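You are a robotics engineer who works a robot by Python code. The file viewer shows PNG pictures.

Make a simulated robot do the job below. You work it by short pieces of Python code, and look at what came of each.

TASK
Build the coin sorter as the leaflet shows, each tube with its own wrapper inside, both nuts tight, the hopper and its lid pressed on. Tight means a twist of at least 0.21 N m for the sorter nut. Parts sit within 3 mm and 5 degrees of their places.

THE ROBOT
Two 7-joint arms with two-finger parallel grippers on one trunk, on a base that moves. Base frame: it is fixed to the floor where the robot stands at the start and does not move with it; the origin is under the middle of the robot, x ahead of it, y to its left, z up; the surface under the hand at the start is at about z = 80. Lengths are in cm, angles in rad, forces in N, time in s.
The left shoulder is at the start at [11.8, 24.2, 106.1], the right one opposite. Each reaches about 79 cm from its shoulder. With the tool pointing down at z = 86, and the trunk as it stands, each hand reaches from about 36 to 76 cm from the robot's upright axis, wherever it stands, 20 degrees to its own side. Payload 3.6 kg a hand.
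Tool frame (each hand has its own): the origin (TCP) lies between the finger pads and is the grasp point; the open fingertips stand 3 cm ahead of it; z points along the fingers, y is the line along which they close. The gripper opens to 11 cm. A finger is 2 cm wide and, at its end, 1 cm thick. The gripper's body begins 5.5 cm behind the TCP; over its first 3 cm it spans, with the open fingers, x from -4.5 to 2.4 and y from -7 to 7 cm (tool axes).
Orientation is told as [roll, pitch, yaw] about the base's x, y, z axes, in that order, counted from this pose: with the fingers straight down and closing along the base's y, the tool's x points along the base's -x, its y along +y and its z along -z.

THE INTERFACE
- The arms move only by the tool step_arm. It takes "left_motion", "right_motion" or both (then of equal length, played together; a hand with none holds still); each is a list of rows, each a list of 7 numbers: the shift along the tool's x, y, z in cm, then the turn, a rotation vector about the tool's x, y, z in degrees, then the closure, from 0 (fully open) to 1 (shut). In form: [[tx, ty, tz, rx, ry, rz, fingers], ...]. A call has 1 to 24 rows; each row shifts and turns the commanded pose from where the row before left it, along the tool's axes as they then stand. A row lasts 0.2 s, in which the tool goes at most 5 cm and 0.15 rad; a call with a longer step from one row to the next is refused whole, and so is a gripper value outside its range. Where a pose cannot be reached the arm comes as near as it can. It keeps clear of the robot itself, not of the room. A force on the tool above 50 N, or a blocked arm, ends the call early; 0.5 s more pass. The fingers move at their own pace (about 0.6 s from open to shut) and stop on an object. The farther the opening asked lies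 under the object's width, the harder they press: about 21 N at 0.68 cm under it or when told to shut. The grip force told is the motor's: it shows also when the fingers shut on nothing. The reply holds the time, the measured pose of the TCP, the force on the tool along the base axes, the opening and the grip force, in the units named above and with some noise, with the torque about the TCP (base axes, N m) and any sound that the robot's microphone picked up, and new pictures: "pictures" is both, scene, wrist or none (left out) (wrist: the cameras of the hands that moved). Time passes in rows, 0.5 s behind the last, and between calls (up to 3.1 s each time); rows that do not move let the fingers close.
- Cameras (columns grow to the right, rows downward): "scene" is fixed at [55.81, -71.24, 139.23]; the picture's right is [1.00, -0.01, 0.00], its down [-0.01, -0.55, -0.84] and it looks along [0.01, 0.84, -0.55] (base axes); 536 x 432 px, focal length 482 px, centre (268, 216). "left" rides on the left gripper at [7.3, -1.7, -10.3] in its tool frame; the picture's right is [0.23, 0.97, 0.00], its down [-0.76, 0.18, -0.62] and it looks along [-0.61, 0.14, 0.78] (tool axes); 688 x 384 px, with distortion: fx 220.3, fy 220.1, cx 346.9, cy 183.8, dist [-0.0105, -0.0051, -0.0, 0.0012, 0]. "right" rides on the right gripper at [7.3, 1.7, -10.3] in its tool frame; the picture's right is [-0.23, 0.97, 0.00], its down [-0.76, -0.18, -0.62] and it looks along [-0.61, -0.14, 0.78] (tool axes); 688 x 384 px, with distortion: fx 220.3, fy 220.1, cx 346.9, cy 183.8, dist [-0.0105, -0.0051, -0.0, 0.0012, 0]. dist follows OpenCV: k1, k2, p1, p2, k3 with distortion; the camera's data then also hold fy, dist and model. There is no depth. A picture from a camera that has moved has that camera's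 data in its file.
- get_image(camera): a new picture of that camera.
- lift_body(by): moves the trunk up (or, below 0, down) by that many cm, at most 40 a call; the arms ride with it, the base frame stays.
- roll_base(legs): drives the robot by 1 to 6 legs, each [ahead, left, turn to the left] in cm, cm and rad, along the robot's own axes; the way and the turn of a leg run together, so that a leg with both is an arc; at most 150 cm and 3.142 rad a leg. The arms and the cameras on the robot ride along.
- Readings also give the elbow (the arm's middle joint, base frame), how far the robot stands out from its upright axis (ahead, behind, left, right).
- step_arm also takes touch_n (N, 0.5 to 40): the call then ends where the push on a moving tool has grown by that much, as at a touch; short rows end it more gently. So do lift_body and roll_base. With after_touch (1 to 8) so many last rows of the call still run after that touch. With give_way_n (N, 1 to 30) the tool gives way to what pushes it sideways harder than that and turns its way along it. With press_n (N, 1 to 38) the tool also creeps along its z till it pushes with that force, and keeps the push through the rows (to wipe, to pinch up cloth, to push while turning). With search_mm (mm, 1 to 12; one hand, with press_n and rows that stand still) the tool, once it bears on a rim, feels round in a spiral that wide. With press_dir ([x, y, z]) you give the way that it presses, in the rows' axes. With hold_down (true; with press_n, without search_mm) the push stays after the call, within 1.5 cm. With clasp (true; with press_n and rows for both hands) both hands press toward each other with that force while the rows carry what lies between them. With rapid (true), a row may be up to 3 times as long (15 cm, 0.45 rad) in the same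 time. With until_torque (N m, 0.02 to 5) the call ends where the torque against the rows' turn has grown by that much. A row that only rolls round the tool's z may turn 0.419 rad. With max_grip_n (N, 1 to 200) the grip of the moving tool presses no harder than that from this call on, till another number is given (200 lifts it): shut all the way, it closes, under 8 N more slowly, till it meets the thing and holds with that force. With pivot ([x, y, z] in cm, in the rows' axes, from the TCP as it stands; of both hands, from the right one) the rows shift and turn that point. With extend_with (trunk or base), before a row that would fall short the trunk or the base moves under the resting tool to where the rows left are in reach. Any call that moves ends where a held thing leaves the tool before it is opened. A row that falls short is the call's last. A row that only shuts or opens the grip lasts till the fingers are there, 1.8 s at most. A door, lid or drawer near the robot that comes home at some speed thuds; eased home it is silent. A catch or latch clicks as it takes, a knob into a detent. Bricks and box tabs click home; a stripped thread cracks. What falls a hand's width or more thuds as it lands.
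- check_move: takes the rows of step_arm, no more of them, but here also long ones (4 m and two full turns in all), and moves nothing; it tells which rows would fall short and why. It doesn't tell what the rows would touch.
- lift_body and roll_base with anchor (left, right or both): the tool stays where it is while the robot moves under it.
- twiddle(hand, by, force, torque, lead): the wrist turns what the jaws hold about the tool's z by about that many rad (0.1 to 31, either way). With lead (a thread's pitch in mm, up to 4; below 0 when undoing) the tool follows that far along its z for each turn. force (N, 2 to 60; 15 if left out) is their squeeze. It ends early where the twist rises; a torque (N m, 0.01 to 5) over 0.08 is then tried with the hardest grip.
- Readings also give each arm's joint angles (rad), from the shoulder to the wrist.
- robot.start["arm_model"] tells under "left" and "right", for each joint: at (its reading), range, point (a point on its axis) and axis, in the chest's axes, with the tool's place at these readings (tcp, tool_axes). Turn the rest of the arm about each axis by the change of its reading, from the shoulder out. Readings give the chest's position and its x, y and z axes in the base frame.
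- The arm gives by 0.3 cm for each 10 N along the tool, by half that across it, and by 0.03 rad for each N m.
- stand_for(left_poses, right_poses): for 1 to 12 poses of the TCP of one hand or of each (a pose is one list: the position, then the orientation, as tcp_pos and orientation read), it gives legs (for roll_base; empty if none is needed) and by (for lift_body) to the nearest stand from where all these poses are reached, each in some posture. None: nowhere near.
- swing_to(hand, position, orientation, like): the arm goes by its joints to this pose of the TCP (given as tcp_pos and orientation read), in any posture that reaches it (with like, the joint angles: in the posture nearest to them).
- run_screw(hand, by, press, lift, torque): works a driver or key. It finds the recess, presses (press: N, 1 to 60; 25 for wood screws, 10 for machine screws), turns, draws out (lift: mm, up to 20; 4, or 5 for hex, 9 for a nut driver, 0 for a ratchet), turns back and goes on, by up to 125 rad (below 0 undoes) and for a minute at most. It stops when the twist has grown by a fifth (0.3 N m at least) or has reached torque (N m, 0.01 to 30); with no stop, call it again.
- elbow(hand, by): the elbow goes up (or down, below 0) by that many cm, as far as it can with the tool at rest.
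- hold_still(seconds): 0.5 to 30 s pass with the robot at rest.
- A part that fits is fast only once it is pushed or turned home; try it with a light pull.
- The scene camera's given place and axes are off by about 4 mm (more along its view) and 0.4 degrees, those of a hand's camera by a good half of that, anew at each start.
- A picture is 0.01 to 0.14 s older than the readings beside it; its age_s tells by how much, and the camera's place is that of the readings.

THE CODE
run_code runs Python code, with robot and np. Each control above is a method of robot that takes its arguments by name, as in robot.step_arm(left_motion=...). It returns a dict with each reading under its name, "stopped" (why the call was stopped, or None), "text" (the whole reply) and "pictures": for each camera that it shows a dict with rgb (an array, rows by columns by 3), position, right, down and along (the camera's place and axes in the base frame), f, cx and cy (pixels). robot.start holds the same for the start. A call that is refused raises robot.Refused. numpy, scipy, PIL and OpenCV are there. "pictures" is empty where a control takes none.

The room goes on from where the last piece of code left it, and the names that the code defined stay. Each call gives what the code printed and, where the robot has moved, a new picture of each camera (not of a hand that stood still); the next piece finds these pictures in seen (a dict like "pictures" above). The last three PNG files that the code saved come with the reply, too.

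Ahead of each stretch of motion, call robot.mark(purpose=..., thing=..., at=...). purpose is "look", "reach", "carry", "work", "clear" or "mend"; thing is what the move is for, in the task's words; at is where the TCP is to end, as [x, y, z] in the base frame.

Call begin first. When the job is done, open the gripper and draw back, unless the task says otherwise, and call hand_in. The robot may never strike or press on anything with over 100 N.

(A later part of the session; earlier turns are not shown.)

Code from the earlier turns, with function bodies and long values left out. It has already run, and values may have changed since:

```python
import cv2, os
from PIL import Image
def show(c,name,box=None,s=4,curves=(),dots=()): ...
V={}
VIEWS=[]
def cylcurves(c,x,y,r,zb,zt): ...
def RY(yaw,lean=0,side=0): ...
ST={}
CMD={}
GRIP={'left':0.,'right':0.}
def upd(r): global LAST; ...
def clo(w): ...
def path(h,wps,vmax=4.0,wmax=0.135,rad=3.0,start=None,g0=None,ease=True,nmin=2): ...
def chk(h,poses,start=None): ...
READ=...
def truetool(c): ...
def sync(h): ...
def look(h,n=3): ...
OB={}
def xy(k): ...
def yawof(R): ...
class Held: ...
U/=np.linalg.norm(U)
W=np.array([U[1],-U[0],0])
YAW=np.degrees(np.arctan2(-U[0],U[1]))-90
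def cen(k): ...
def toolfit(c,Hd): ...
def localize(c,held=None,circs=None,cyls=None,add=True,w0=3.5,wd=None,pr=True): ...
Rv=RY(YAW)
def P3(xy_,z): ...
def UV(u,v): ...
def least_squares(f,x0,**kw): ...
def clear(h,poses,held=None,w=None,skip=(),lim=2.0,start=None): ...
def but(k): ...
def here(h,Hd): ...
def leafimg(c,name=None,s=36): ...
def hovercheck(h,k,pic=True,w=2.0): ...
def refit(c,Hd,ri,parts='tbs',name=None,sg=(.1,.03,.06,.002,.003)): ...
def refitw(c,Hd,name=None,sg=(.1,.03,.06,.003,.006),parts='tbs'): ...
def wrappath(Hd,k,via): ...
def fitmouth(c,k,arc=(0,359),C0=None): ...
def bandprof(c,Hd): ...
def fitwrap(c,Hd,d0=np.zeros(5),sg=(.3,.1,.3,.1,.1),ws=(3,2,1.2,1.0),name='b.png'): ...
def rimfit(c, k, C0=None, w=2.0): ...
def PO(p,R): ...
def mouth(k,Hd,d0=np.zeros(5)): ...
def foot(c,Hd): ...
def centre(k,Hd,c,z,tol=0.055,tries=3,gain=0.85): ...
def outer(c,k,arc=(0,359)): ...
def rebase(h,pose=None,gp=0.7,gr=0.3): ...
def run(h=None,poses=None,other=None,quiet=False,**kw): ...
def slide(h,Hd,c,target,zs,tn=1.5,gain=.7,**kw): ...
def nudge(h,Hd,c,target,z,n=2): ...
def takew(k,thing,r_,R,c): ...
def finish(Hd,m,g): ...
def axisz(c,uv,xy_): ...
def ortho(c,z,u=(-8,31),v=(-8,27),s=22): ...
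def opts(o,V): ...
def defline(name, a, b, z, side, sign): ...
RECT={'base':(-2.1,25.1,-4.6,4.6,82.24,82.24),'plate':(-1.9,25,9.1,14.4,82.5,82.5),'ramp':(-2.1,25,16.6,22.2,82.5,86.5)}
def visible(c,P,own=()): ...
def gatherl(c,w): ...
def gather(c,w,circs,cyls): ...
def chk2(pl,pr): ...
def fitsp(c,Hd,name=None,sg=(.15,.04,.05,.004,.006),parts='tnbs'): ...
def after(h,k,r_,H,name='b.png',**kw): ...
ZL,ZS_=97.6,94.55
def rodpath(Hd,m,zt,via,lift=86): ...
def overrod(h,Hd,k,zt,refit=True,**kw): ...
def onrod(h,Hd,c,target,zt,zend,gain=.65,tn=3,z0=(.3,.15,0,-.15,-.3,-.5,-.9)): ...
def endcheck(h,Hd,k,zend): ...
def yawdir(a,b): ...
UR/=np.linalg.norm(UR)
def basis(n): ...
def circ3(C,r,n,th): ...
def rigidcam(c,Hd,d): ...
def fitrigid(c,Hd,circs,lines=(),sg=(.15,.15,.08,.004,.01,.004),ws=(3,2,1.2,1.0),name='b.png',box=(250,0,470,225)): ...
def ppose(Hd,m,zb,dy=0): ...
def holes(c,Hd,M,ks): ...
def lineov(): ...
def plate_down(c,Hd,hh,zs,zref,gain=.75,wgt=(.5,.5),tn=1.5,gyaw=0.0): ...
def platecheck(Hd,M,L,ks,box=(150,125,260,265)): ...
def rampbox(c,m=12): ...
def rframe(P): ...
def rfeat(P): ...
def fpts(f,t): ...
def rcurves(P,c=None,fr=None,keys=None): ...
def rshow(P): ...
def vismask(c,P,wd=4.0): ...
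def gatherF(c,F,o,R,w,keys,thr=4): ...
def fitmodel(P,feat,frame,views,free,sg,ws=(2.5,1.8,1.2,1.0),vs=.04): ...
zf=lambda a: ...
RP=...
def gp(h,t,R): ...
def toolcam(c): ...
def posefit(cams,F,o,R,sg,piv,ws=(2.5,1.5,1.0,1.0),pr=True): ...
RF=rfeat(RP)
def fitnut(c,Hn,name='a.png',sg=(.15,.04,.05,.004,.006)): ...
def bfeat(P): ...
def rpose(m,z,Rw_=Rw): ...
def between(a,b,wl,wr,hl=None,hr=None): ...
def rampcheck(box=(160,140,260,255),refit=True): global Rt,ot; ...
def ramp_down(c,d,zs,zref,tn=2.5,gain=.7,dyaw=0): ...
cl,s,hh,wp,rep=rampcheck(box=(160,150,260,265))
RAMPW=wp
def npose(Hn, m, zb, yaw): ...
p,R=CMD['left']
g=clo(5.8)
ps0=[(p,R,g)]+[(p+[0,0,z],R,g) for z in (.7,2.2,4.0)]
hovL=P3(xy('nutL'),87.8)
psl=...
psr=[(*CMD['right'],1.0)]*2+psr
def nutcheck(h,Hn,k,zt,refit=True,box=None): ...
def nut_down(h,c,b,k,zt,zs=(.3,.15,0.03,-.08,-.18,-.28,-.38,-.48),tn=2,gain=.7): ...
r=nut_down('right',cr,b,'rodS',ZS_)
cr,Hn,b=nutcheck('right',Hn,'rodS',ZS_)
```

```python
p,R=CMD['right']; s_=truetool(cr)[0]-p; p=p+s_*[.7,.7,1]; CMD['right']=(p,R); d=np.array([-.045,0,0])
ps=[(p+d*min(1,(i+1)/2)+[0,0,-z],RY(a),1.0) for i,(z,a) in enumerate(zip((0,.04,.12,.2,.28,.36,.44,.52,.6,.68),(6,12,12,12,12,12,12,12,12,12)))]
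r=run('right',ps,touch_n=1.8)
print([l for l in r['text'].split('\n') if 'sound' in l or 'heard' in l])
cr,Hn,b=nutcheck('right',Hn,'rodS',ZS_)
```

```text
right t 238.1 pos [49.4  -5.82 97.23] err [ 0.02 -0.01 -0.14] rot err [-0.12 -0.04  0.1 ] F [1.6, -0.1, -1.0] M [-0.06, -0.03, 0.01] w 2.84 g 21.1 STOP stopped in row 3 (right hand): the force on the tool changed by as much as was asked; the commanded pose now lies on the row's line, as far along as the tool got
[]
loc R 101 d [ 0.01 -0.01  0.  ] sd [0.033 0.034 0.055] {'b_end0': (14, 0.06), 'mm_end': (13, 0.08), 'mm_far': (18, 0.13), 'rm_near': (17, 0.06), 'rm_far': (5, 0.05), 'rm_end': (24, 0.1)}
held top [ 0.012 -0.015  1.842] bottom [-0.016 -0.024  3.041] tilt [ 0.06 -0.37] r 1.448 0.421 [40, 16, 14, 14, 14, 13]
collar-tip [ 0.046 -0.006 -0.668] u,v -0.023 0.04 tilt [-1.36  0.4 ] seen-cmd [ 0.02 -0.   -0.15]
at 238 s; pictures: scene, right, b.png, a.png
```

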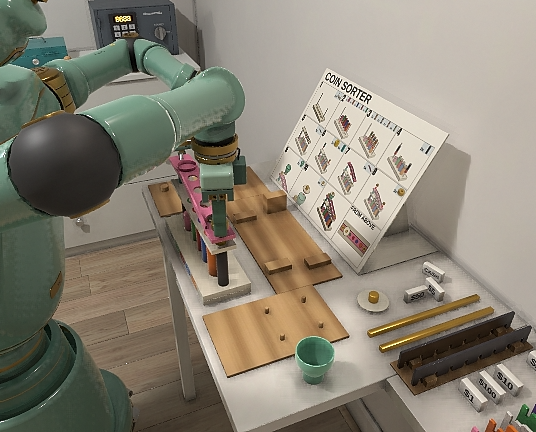

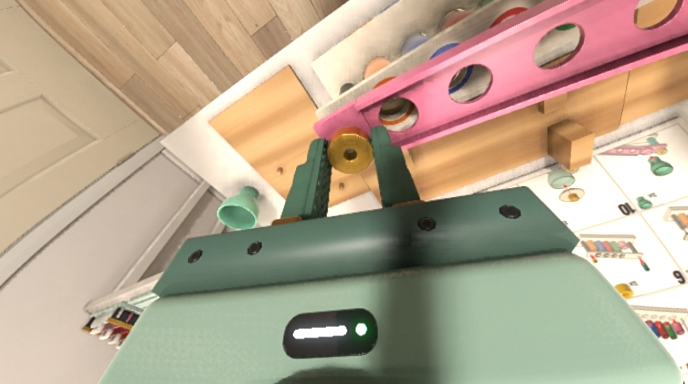

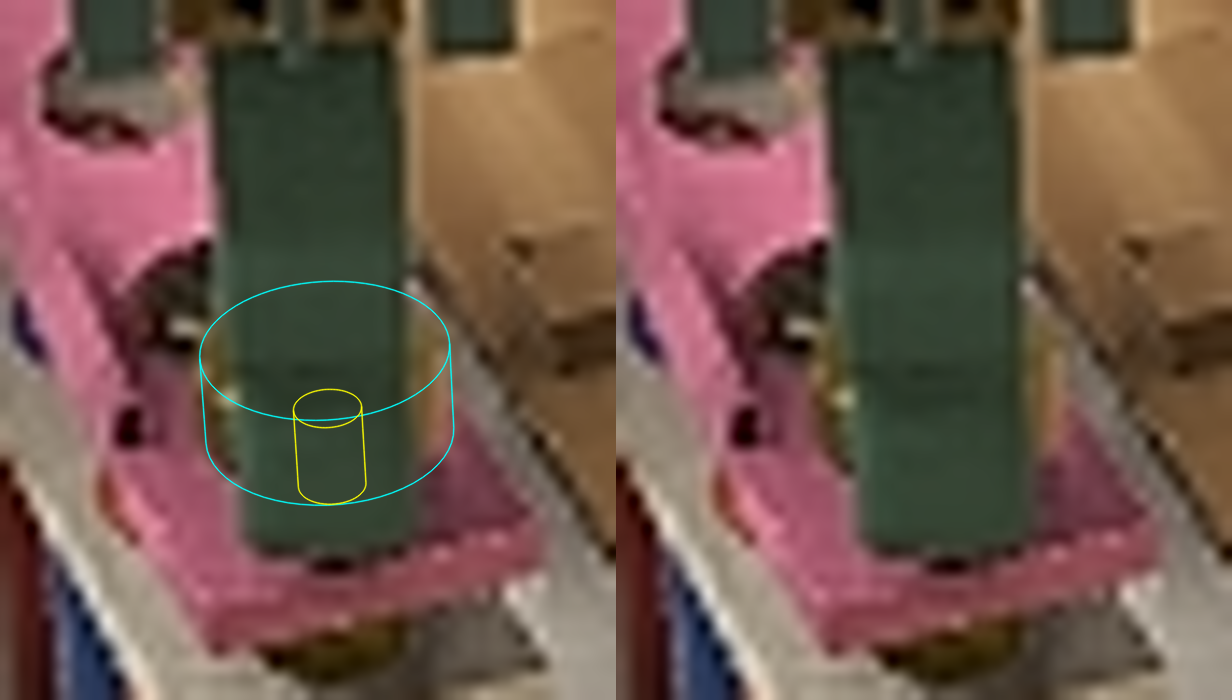

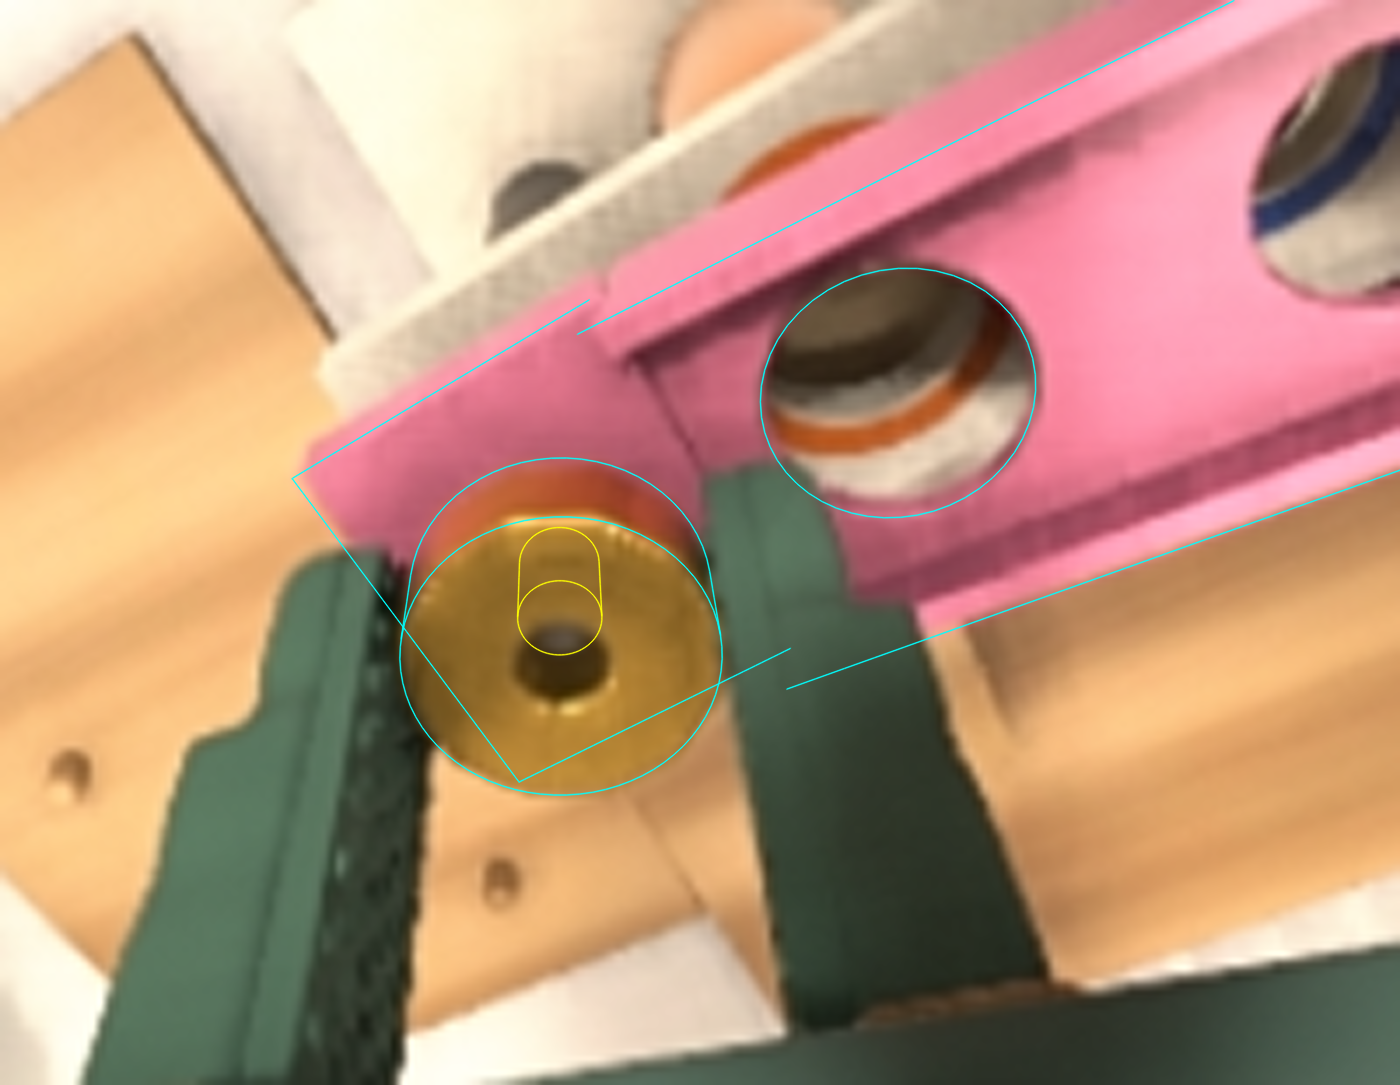

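```python
r=robot.hold_still(seconds=1.0); upd(r); print(r['right_wrist_force'],r['right_moment'],r['right_tcp_pos'],r['right_gripper_width'],r['right_orientation'])
for i in (97,99,101):
    cc=VIEWS[i]; o3,R3=posefit([(cc,['h0','h1','h2','lo_n','end0','rail_of','rail_if','rail_bf'])],RF,*RAMPW,(.15,.15,.02,.002,.002,.006),[4,0,.5]); _=rep(str(i),o3,R3); print(truetool(cc)[0].round(3),READ[i][0])
for i in (96,98,100,102):
    cc=VIEWS[i]; print(cc.nm); o3,R3=posefit([(cc,['h1','h2','lo_n','end0'])],RF,*RAMPW,(.1,.15,.02,.002,.002,.003),[4,0,.5],pr=False); _=rep(str(i),o3,R3)
Image.fromarray(np.hstack([show(VIEWS[i],None,(315,115,395,185),7) for i in (97,99,101)])).save('a.png')
```

```text
[2.7, -0.6, -1.0] [-0.03, -0.04, 0.03] [49.42, -5.8, 97.24] 2.84 [-0.002, -0.001, 0.091]
d [ 0.054 -0.035 -0.013] [ 0.05 -0.1   0.27] sd [0.005 0.007 0.011] [0.11 0.1  0.07] [('h0', 33, 0.19), ('h1', 39, 0.17), ('h2', 30, 0.28), ('lo_n', 23, 0.41), ('end0', 6, 0.02), ('rail_of', 28, 0.1), ('rail_if', 28, 0.23), ('rail_bf', 29, 0.32)]
97 rodS u,v -0.003 0.034 underside 92.7
97 rodL u,v -0.007 -0.086 underside 95.69
[49.381 -5.771 98.414] [49.39 -5.74 98.43]
d [ 0.043 -0.06  -0.008] [ 0.06 -0.13  0.25] sd [0.008 0.009 0.015] [0.11 0.1  0.08] [('h0', 35, 0.22), ('h1', 38, 0.2), ('h2', 30, 0.29), ('lo_n', 28, 0.64), ('rail_of', 27, 0.1), ('rail_if', 27, 0.27), ('rail_bf', 27, 0.3)]
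99 rodS u,v -0.014 0.058 underside 92.7
99 rodL u,v -0.019 -0.053 underside 95.7
[49.415 -5.808 97.369] [49.49 -5.78 97.3 ]
d [ 0.04  -0.01  -0.023] [ 0.07 -0.06  0.21] sd [0.008 0.009 0.014] [0.11 0.1  0.07] [('h0', 28, 0.31), ('h1', 40, 0.23), ('h2', 37, 0.2), ('lo_n', 26, 0.65), ('rail_of', 27, 0.11), ('rail_if', 27, 0.25), ('rail_bf', 28, 0.37)]
101 rodS u,v -0.019 0.004 underside 92.69
101 rodL u,v -0.02 -0.089 underside 95.66
[49.4   -5.812 97.223] [49.42 -5.8  97.24]
S
96 rodS u,v -0.064 -0.054 underside 92.72
96 rodL u,v -0.062 -0.058 underside 95.66
S
98 rodS u,v -0.051 -0.003 underside 92.72
98 rodL u,v -0.049 -0.066 underside 95.66
S
100 rodS u,v -0.026 -0.006 underside 92.72
100 rodL u,v -0.023 -0.058 underside 95.66
S
102 rodS u,v -0.04 -0.032 underside 92.72
102 rodL u,v -0.038 -0.066 underside 95.66
at 239 s; pictures: scene, a.png
```

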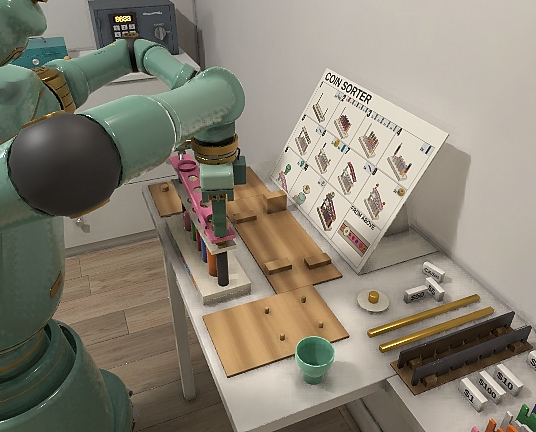

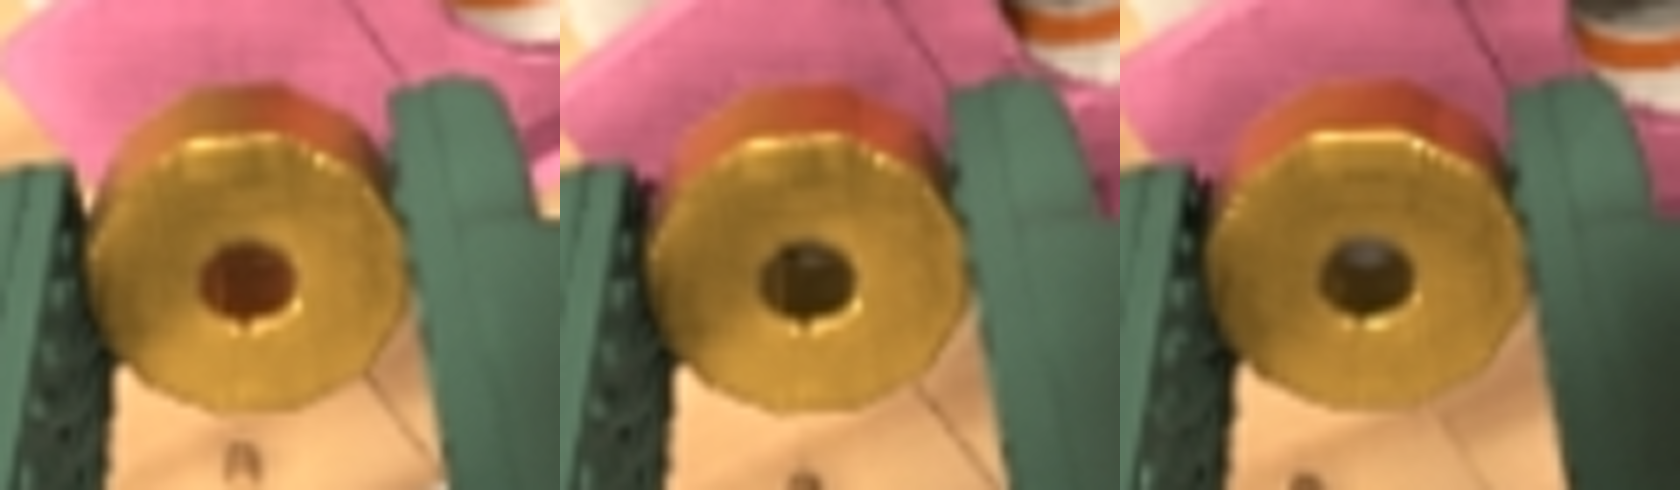

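```python
p,R=CMD['right']; p=np.array([p[0],p[1],97.225]); CMD['right']=(p,RY(5.4)); d=np.array([.04,-.005,0])
ps=[(p+d+[0,0,-z],RY(a),1.0) for z,a in zip((0,.0,.07,.14,.21,.28,.35,.42,.5),(9,12,12,12,12,12,12,12,12))]
r=run('right',ps,touch_n=3)
r=robot.hold_still(seconds=.6); upd(r); print(r['right_wrist_force'],r['right_moment'],r['right_tcp_pos'],r['right_gripper_width'],r['right_orientation'])
Hn=Held((np.zeros(3),RY(0)),[0,0,-1.82],1.44,1.2); Hn.top=np.array([0,-.02,1.82])
cr,Hn,b=nutcheck('right',Hn,'rodS',ZS_)
```

```text
right t 240.3 pos [49.44 -5.79 97.19] err [ 0.02  0.02 -0.03] rot err [-0.05  0.03  0.05] F [1.1, 0.7, -2.1] M [0.0, 0.0, -0.04] w 2.84 g 21.1 STOP stopped in row 4 (right hand): the force on the tool changed by as much as was asked; the commanded pose now lies on the row's line, as far along as the tool got
[0.5, 2.6, -0.6] [-0.03, -0.04, 0.01] [49.46, -5.79, 97.24] 2.84 [-0.001, 0.0, 0.21]
loc R 103 d [-0.    0.05 -0.01] sd [0.035 0.038 0.057] {'b_end0': (14, 0.1), 'mm_end': (15, 0.05), 'mm_far': (10, 0.09), 'rm_near': (18, 0.11), 'rm_end': (29, 0.07)}
held top [ 0.059 -0.019  1.843] bottom [ 0.048 -0.022  3.043] tilt [ 0.12 -0.53] r 1.444 0.421 [40, 16, 13, 14, 15, 16]
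collar-tip [ 0.009 -0.01  -0.63 ] u,v -0.013 0.004 tilt [-0.47  0.01] seen-cmd [ 0.01 -0.    0.04]
at 241 s; pictures: scene, right, b.png, a.png
```

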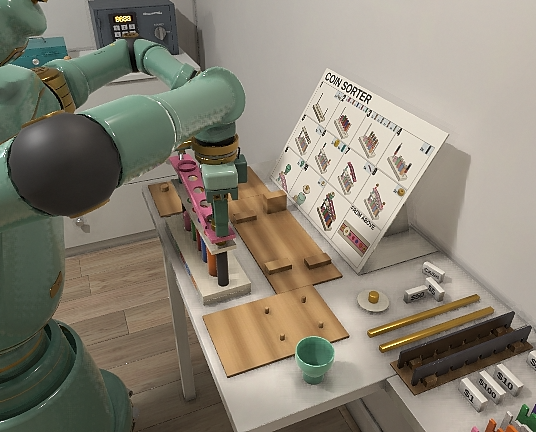

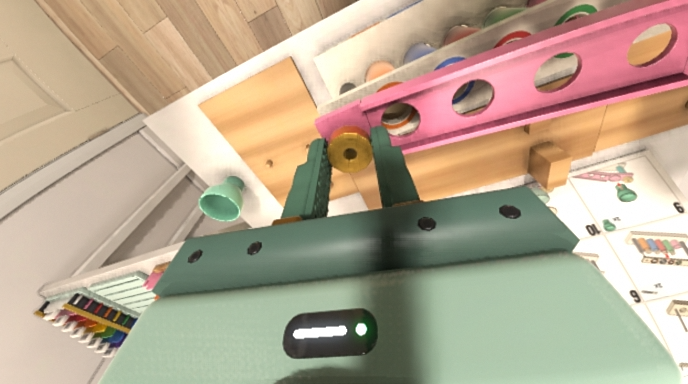

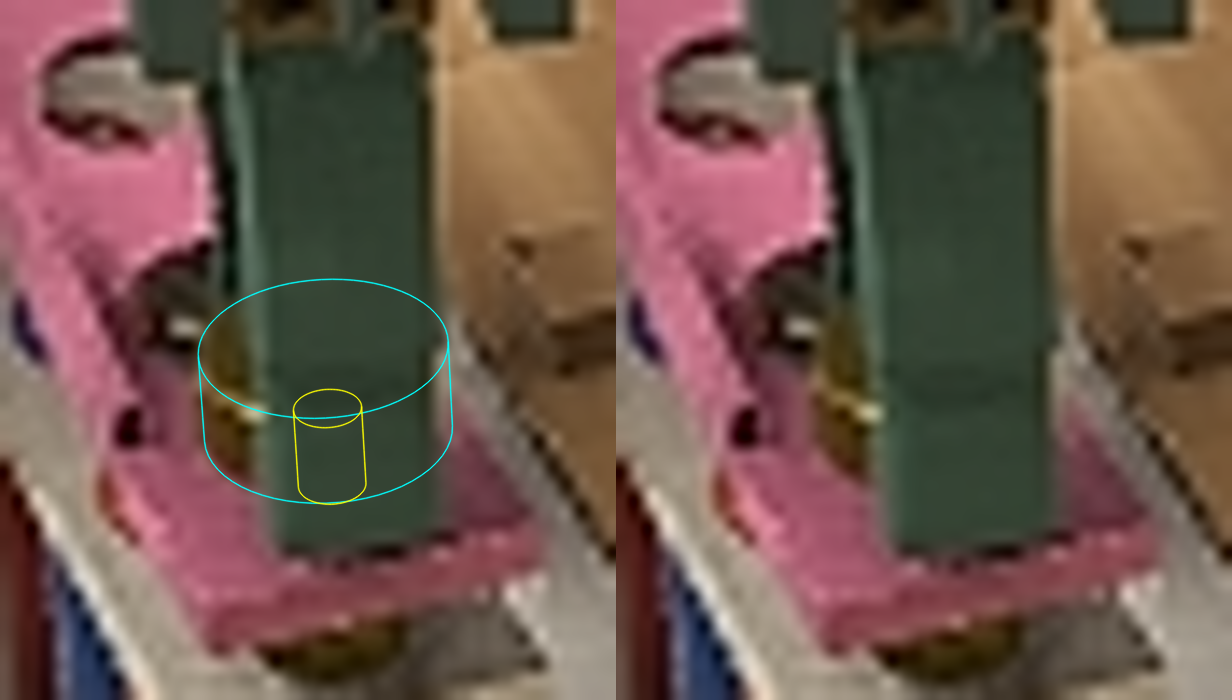

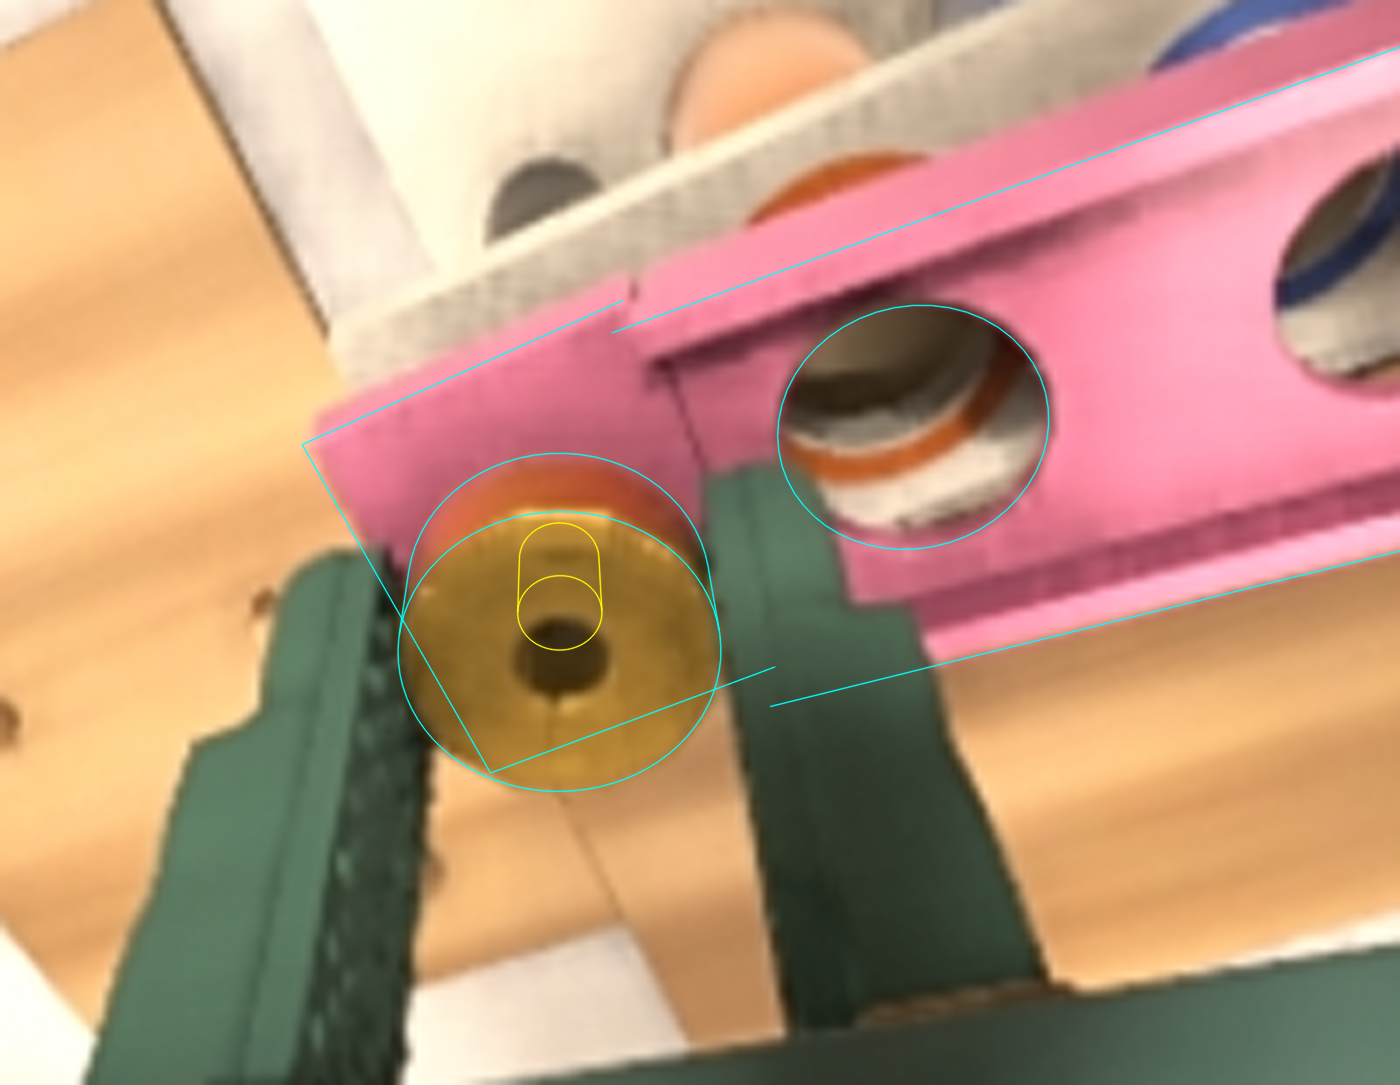

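```python
tt=truetool(cr); print('tool',tt[0],'cmd',CMD['right'][0])
p,R=CMD['right']; g=clo(3.7)
q=np.array([*(xy('rodS')+.5*(p[:2]-tt[0][:2])),97.68+.5*(p[2]-tt[0][2])]); print(q)
robot.mark(purpose='work',thing='nut on the short rod',at=q.tolist())
run('right',[(p,R,g),(q,R,g)])
r=robot.twiddle(hand='right',by=6.5,lead=1.25); upd(r); sync('right'); print(r['text'])
```

```text
tool [49.433 -5.815 97.262] cmd [49.419 -5.814 97.225]
[49.373 -5.836 97.661]
right t 241.9 pos [49.37 -5.97 97.64] err [-0.01 -0.14 -0.02] rot err [-0.03  0.04  0.58] F [0.2, -0.1, 0.7] M [-0.01, 0.0, 0.0] w 3.75 g 0.0  
clock: 259.5
left_tcp_pos: [40.8, 29.55, 87.66]
left_orientation: [0.003, -0.001, -1.167]
left_wrist_force: [-0.4, 0.5, 0.4]
left_mean force: [-0.05, -0.17, -0.11]
left_moment: [-0.01, 0.02, 0.01]
left_gripper_width: 4.63
left_grip_force: 0.0
left_joint angles: [1.99, 1.265, -1.703, 2.32, 2.196, -1.871, 0.48]
left_elbow: [24.2, 53.17, 107.34]
right_tcp_pos: [49.38, -5.77, 97.61]
right_orientation: [-0.005, 0.003, 3.13]
right_wrist_force: [1.2, -0.1, 0.3]
right_mean force: [0.28, -0.18, -0.21]
right_moment: [0.04, -0.04, -0.03]
right_gripper_width: 4.41
right_grip_force: 0.0
right_joint angles: [2.257, 0.38, -1.738, 1.749, -1.768, 1.808, 0.77]
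right_elbow: [39.34, -33.01, 117.71]
trunk travel left (down, up): [-18.0, 58.3]
robot x, y, heading: [-0.06, 0.18, -0.001]
stands out: [59.4, 27.0, 59.6, 39.2]
chest position: [9.97, -0.05, 106.7]
chest axes: [[0.9613, 0.0, -0.2754], [0.0, 1.0, -0.0001], [0.2754, 0.0001, 0.9613]]
fingers rolled: 6.493
strokes: 3
at 260 s; pictures: scene, right
```

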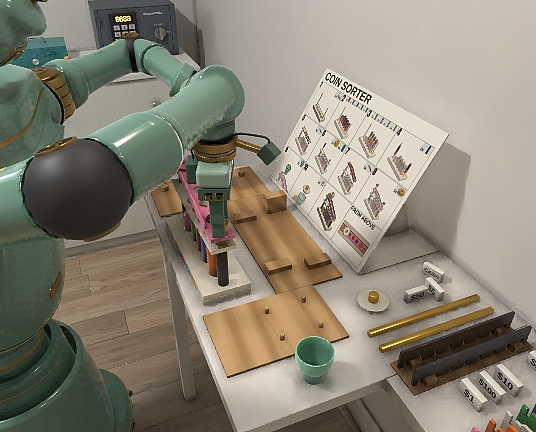

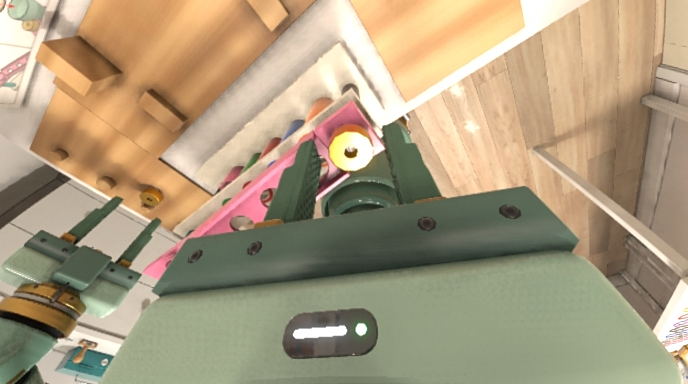

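```python
def sync2(h): sync(h); CMD[h]=(ST[h][0].copy(),ST[h][1].copy()); GRIP[h]=clo(LAST[h+'_gripper_width'])
sync2('right')
NP=dict(x=0,y=0,z=0,yaw=0,pit=0,rol=0)
def nfeat(P):
    Zv=np.array([0,0,1.]); return dict(top=('c',np.zeros(3),1.44,Zv),hole=('c',np.zeros(3),.42,Zv))
def nutz(h,k,z0,name='a.png'):
    c=look(h,5); tt=localize(c); out=[]
    C=P3(xy(k),z0); F=nfeat(None)
    o3,_=posefit([(c,['top','hole'])],F,C,np.eye(3),(.02,.02,.3,.001,.001,.001),[0,0,0],ws=(3,2,1.2,1),pr=True)
    o4,R4=posefit([(c,['h0','h1','h2','h3','ri','ro','lo_n','lo_f','hi_n','hi_f','end0','end1','rail_of','rail_on'])],RF,*RAMPW,(.1,.1,.05,.002,.002,.004),[11,0,1.5],pr=False); rep('ramp',o4,R4)
    s=look('scene',8); o5,_=posefit([(s,['top'])],F,C,np.eye(3),(.03,.03,.3,.001,.001,.001),[0,0,0],ws=(1.5,1.2,1),pr=False)
    print('nut top',o3.round(3),'scene',o5.round(3),'tool',tt[0].round(3),'tool-nut',(tt[0]-o3).round(3))
    u=s.proj(C); a=show(s,None,(u[0]-22,u[1]-22,u[0]+22,u[1]+22),14,cylcurves(s,*o3[:2],1.45,o3[2]-1.2,o3[2]))
    u=c.proj(C); b_=show(c,None,(u[0]-44,u[1]-44,u[0]+44,u[1]+44),7,cylcurves(c,*o3[:2],1.45,o3[2]-1.2,o3[2]))
    Image.fromarray(np.hstack([cv2.resize(a,(616,616)),cv2.resize(b_,(616,616))])).save(name); return c,o3
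cr,o3=nutz('right','rodS',95.3)
```

```text
loc R 105 d [ 0.01  0.01 -0.01] sd [0.022 0.023 0.017] {'nutL': (46, 0.26), 'b_end1': (6, 0.29), 'mm_near': (37, 0.12), 'mm_far': (6, 0.14), 'rm_left': (40, 0.12), 'rm_end': (4, 0.21), 'b00': (40, 0.13), 'b01': (23, 0.17), 'b03': (6, 0.02), 'b10': (12, 0.89), 'b11': (34, 0.2), 'b12': (38, 0.15), 'b13': (40, 0.14)}
d [-0.001 -0.001  0.135] [ 0.  0. -0.] sd [0.018 0.01  0.034] [0.06 0.06 0.06] [('top', 38, 0.26), ('hole', 37, 0.19)]
ramp rodS u,v -0.008 -0.128 underside 92.75
ramp rodL u,v -0.011 -0.005 underside 95.73
nut top [49.379 -5.837 95.435] scene [49.362 -5.84  95.138] tool [49.38  -5.803 97.579] tool-nut [0.001 0.034 2.144]
at 260 s; pictures: a.png
```

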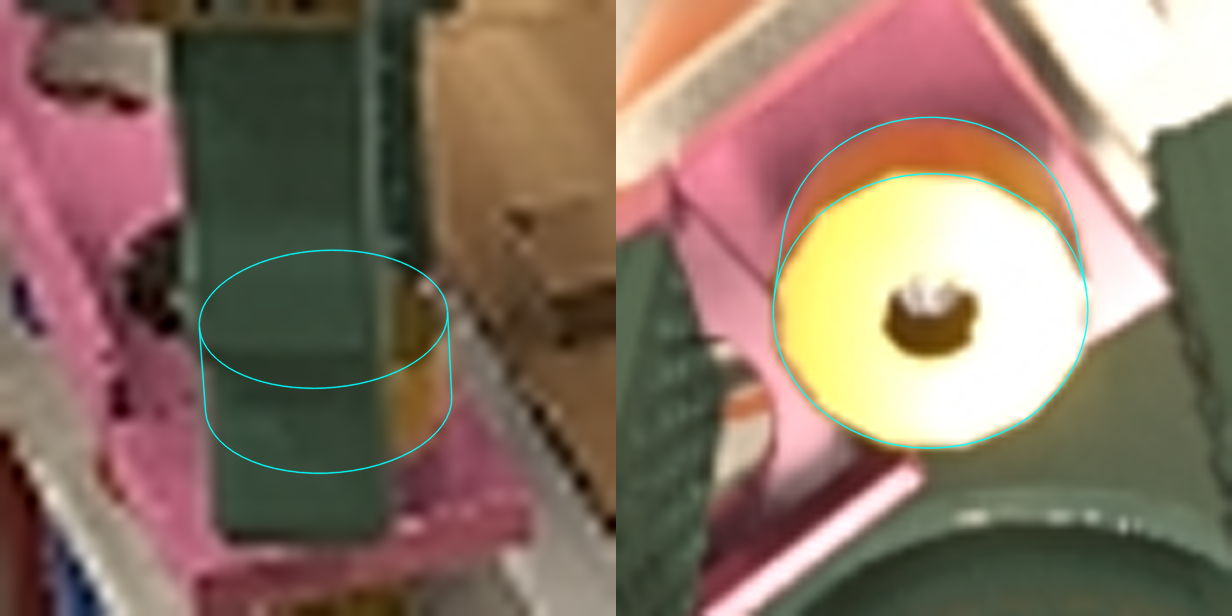

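```python
ims=[]
for i,z in ((99,95.55),(101,95.39),(103,95.42),(105,95.43)):
    cc=VIEWS[i]; u=np.round(cc.proj(P3(xy('rodS'),z))); im=show(cc,None,(u[0]-12,u[1]-12,u[0]+12,u[1]+12),17); im=(255*(im/255.)**(.6 if i<105 else 1.3)).astype(np.uint8); ims.append(im)
a=np.hstack(ims)
s0,s1=VIEWS[96],VIEWS[106]
b_=np.hstack([show(s_,None,(195,215,263,310),8) for s_ in (VIEWS[86],s0,s1)])
Image.fromarray(a).save('a.png'); Image.fromarray(b_).save('b.png')
def shift(a,b,box):
    x0,y0,x1,y1=box; A=a.rgb[y0:y1,x0:x1].astype(float).mean(2); yy,xx=np.mgrid[y0:y1,x0:x1]; B=b.rgb.astype(float).mean(2)
    from scipy.ndimage import map_coordinates
    f=lambda d:(map_coordinates(B,[yy+d[1],xx+d[0]],order=3)*d[2]+d[3]-A).ravel()
    return least_squares(f,[0.01,0.01,1,0],loss='soft_l1',f_scale=4).x[:2].round(2)
for bx in ((200,285,255,306),(205,255,232,286),(205,312,300,380)): print(bx,shift(s0,s1,bx))
```

```text
(200, 285, 255, 306) [0.06 0.03]
(205, 255, 232, 286) [-0.12  0.05]
(205, 312, 300, 380) [-0. -0.]
at 260 s; pictures: a.png, b.png
```

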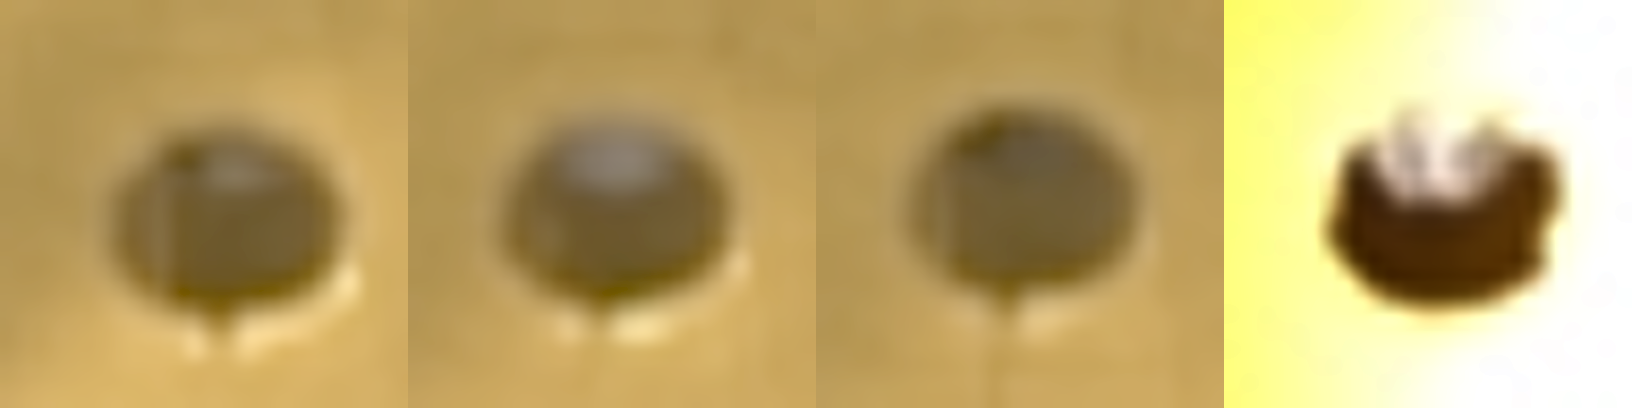

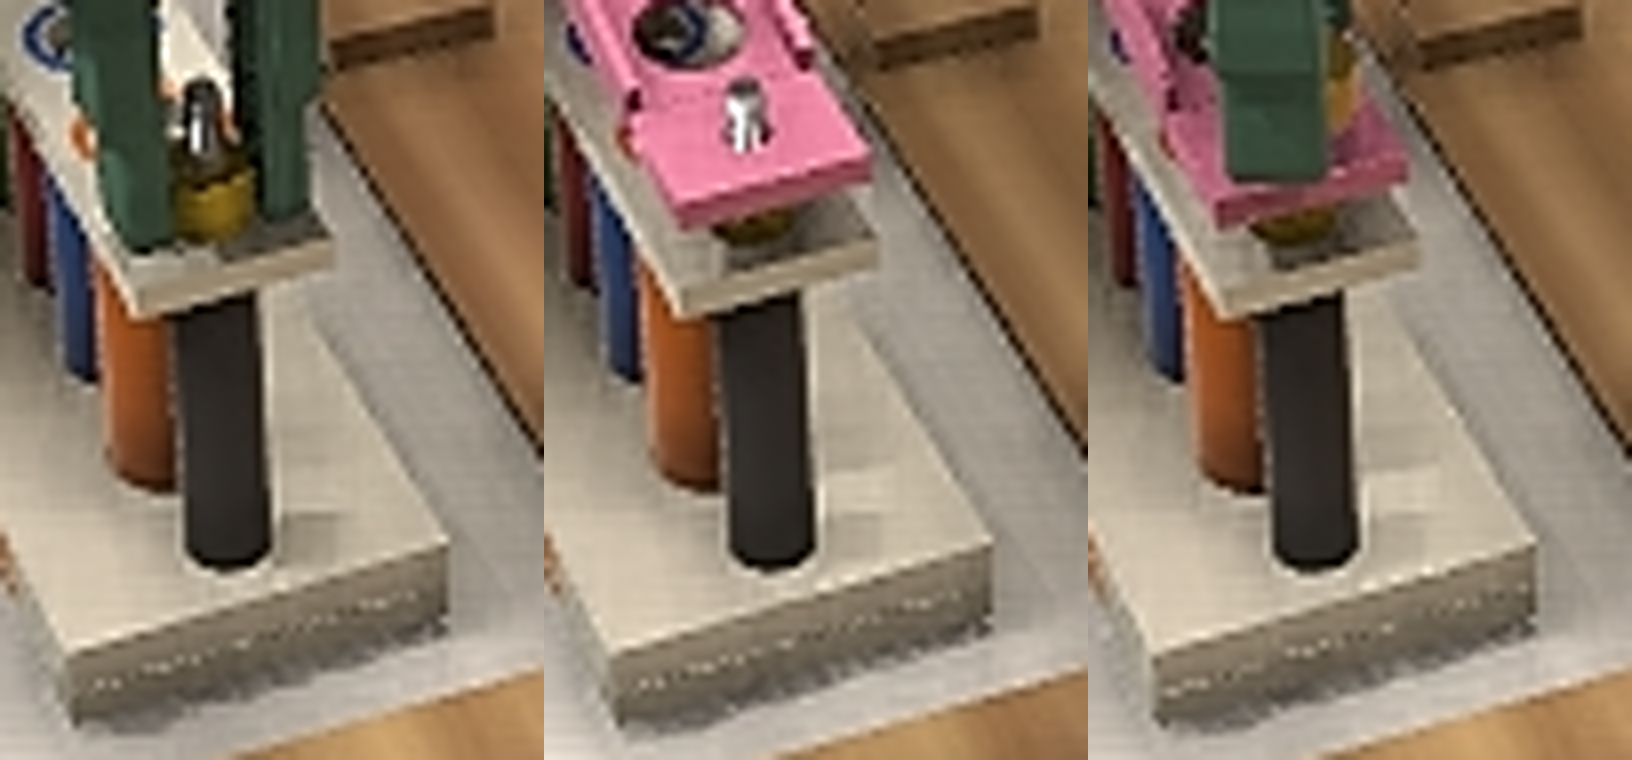

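```python
p,R=CMD['right']; R=RY(yawof(R)); tt=truetool(cr); q=p+np.r_[.7*(xy('rodS')-tt[0][:2]),0]
robot.mark(purpose='work',thing='nut on the short rod',at=q.tolist())
run('right',[(q,R,1.0)]*2,max_grip_n=200)
r=run('right',[(q+[0,0,z],R,1.0) for z in (.06,.12,.18,.24)],touch_n=4)
r=robot.hold_still(seconds=.5); upd(r); print(r['right_wrist_force'],r.get('right_mean force'),r['right_moment'],r['right_tcp_pos'])
cr,o3=nutz('right','rodS',95.45)
```

```text
right t 260.3 pos [49.44 -5.88 97.5 ] err [ 0.07 -0.05 -0.07] rot err [ 0.04 -0.05  0.08] F [1.6, 0.1, -0.7] M [0.02, 0.04, 0.03] w 2.82 g 21.2  
right t 261.7 pos [49.44 -5.87 97.49] err [ 0.07 -0.04 -0.07] rot err [-0.02 -0.05  0.1 ] F [0.4, -0.3, 0.5] M [-0.05, 0.0, 0.03] w 2.82 g 21.3 STOP stopped in row 4 (right hand): the force on the tool changed by as much as was asked; the commanded pose now lies on the row's line, as far along as the tool got
[0.6, -0.6, 0.9] [1.17, -0.19, -0.3] [-0.05, 0.04, 0.06] [49.44, -5.84, 97.53]
loc R 107 d [ 0.    0.   -0.09] sd [0.022 0.023 0.017] {'nutL': (47, 0.33), 'mm_near': (37, 0.1), 'mm_far': (6, 0.16), 'rm_left': (40, 0.17), 'rm_end': (4, 0.1), 'b00': (40, 0.14), 'b01': (24, 0.1), 'b03': (7, 0.13), 'b10': (24, 0.76), 'b11': (37, 0.21), 'b12': (40, 0.15), 'b13': (40, 0.19)}
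d [-0.003 -0.011 -0.053] [-0.  0. -0.] sd [0.018 0.009 0.033] [0.06 0.06 0.06] [('top', 23, 0.15), ('hole', 40, 0.18)]
ramp rodS u,v -0.07 -0.099 underside 92.85
ramp rodL u,v -0.064 -0.019 underside 95.77
nut top [49.377 -5.848 95.397] scene [49.369 -5.838 95.381] tool [49.463 -5.843 97.529] tool-nut [0.086 0.005 2.133]
at 262 s; pictures: scene, right, a.png
```

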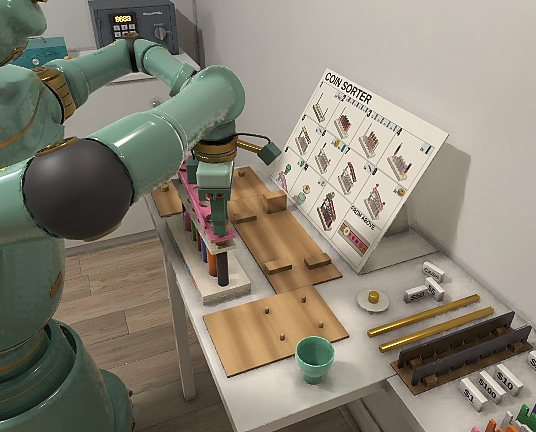

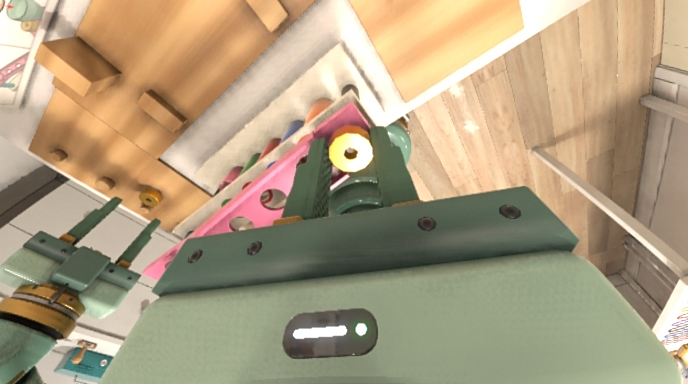

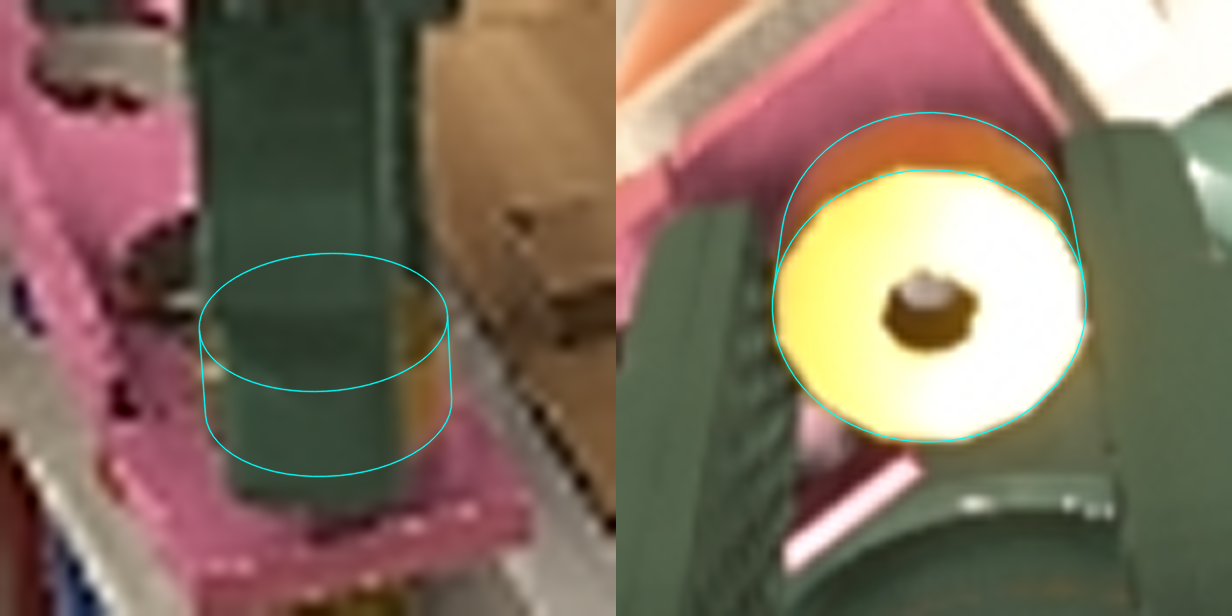

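```python
r=robot.twiddle(hand='right',by=31,lead=0.2); upd(r); sync2('right'); print('\n'.join(l for l in r['text'].split('\n') if not l.startswith(('left','chest','trunk','robot','stands'))))
cr,o3=nutz('right','rodS',94.95)
```

```text
clock: 331.5
right_tcp_pos: [49.28, -5.85, 97.92]
right_orientation: [-0.001, 0.0, 1.032]
right_wrist_force: [0.4, 0.5, -0.9]
right_mean force: [0.25, -0.03, -0.1]
right_moment: [-0.03, 0.01, 0.0]
right_gripper_width: 9.83
right_grip_force: 0.0
right_joint angles: [2.115, 0.389, -1.55, 1.745, -1.983, 2.023, 2.803]
right_elbow: [40.72, -33.26, 114.33]
fingers rolled: 17.628
strokes: 7
loc R 109 d [-0.04 -0.   -0.11] sd [0.035 0.032 0.029] {'b_end1': (9, 0.17), 'mm_near': (5, 0.08), 'rm_near': (40, 0.19), 'rm_far': (28, 0.14), 'rm_end': (31, 0.1)}
d [-0.013 -0.    -0.138] [ 0. -0.  0.] sd [0.015 0.015 0.039] [0.06 0.06 0.06] [('top', 36, 0.48), ('hole', 40, 0.25)]
ramp rodS u,v -0.031 -0.138 underside 92.73
ramp rodL u,v -0.041 0.027 underside 95.77
nut top [49.368 -5.837 94.812] scene [49.366 -5.838 94.976] tool [49.267 -5.91  98.004] tool-nut [-0.101 -0.074  3.192]
at 332 s; pictures: scene, right, a.png
```

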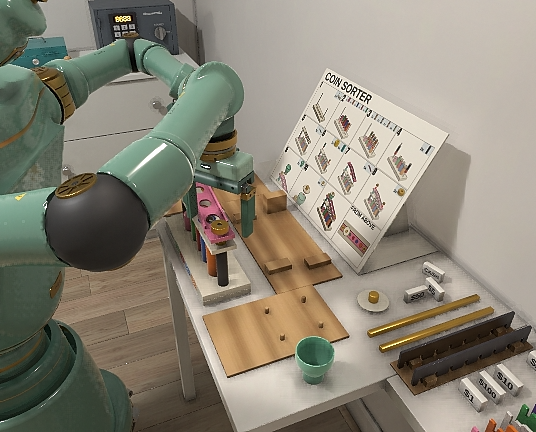

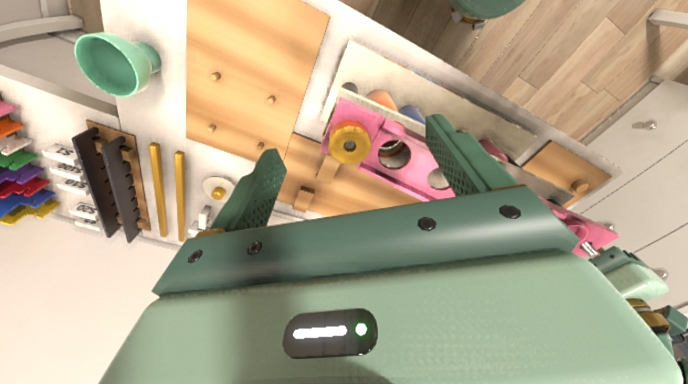

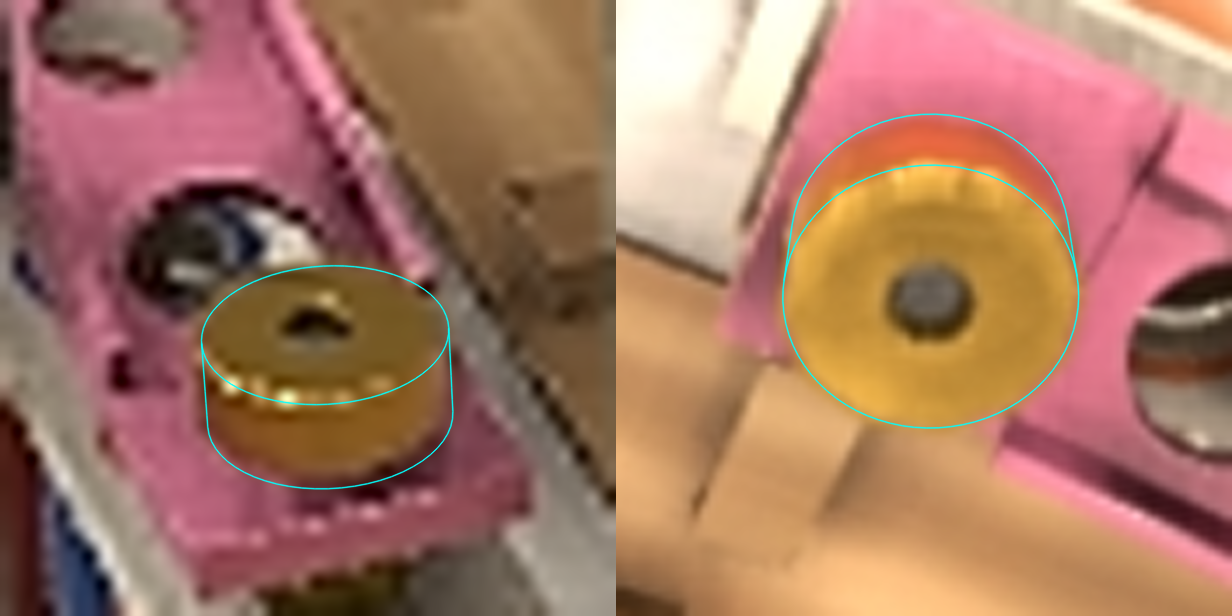

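```python
print({k:v for k,v in r.items() if k not in('text','pictures') and not k.startswith('left')})
s=VIEWS[110]
for bx in ((200,285,255,306),(205,255,232,286),(205,312,300,380)): print(bx,shift(s0,s,bx))
u=s.proj(P3(xy('rodS'),94.5))
cur=lambda z:cylcurves(s,*xy('rodS'),1.45,z-1.2,z)
Image.fromarray(np.hstack([show(s,None,(u[0]-22,u[1]-22,u[0]+22,u[1]+22),14,cur(z)) for z in (94.93,)]+[show(s,None,(u[0]-22,u[1]-22,u[0]+22,u[1]+22),14)])).save('a.png')
show(cr,'b.png',(280,40,688,290),4);
```

```text
{'stopped': None, 'clock': 331.5, 'right_tcp_pos': [49.28, -5.85, 97.92], 'right_orientation': [-0.001, 0.0, 1.032], 'right_wrist_force': [0.4, 0.5, -0.9], 'right_mean force': [0.25, -0.03, -0.1], 'right_moment': [-0.03, 0.01, 0.0], 'right_gripper_width': 9.83, 'right_grip_force': 0.0, 'right_joint angles': [2.115, 0.389, -1.55, 1.745, -1.983, 2.023, 2.803], 'right_elbow': [40.72, -33.26, 114.33], 'trunk travel left (down, up)': [-18.0, 58.3], 'robot x, y, heading': [-0.06, 0.18, -0.001], 'stands out': [55.4, 27.0, 59.6, 39.0], 'chest position': [9.97, -0.05, 106.7], 'chest axes': [[0.9613, 0.0, -0.2754], [0.0, 1.0, -0.0001], [0.2754, 0.0001, 0.9613]], 'fingers rolled': 17.628, 'strokes': 7}
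(200, 285, 255, 306) [0.04 0.09]
(205, 255, 232, 286) [-0.41  0.2 ]
(205, 312, 300, 380) [-0.01  0.  ]
at 332 s; pictures: a.png, b.png
```

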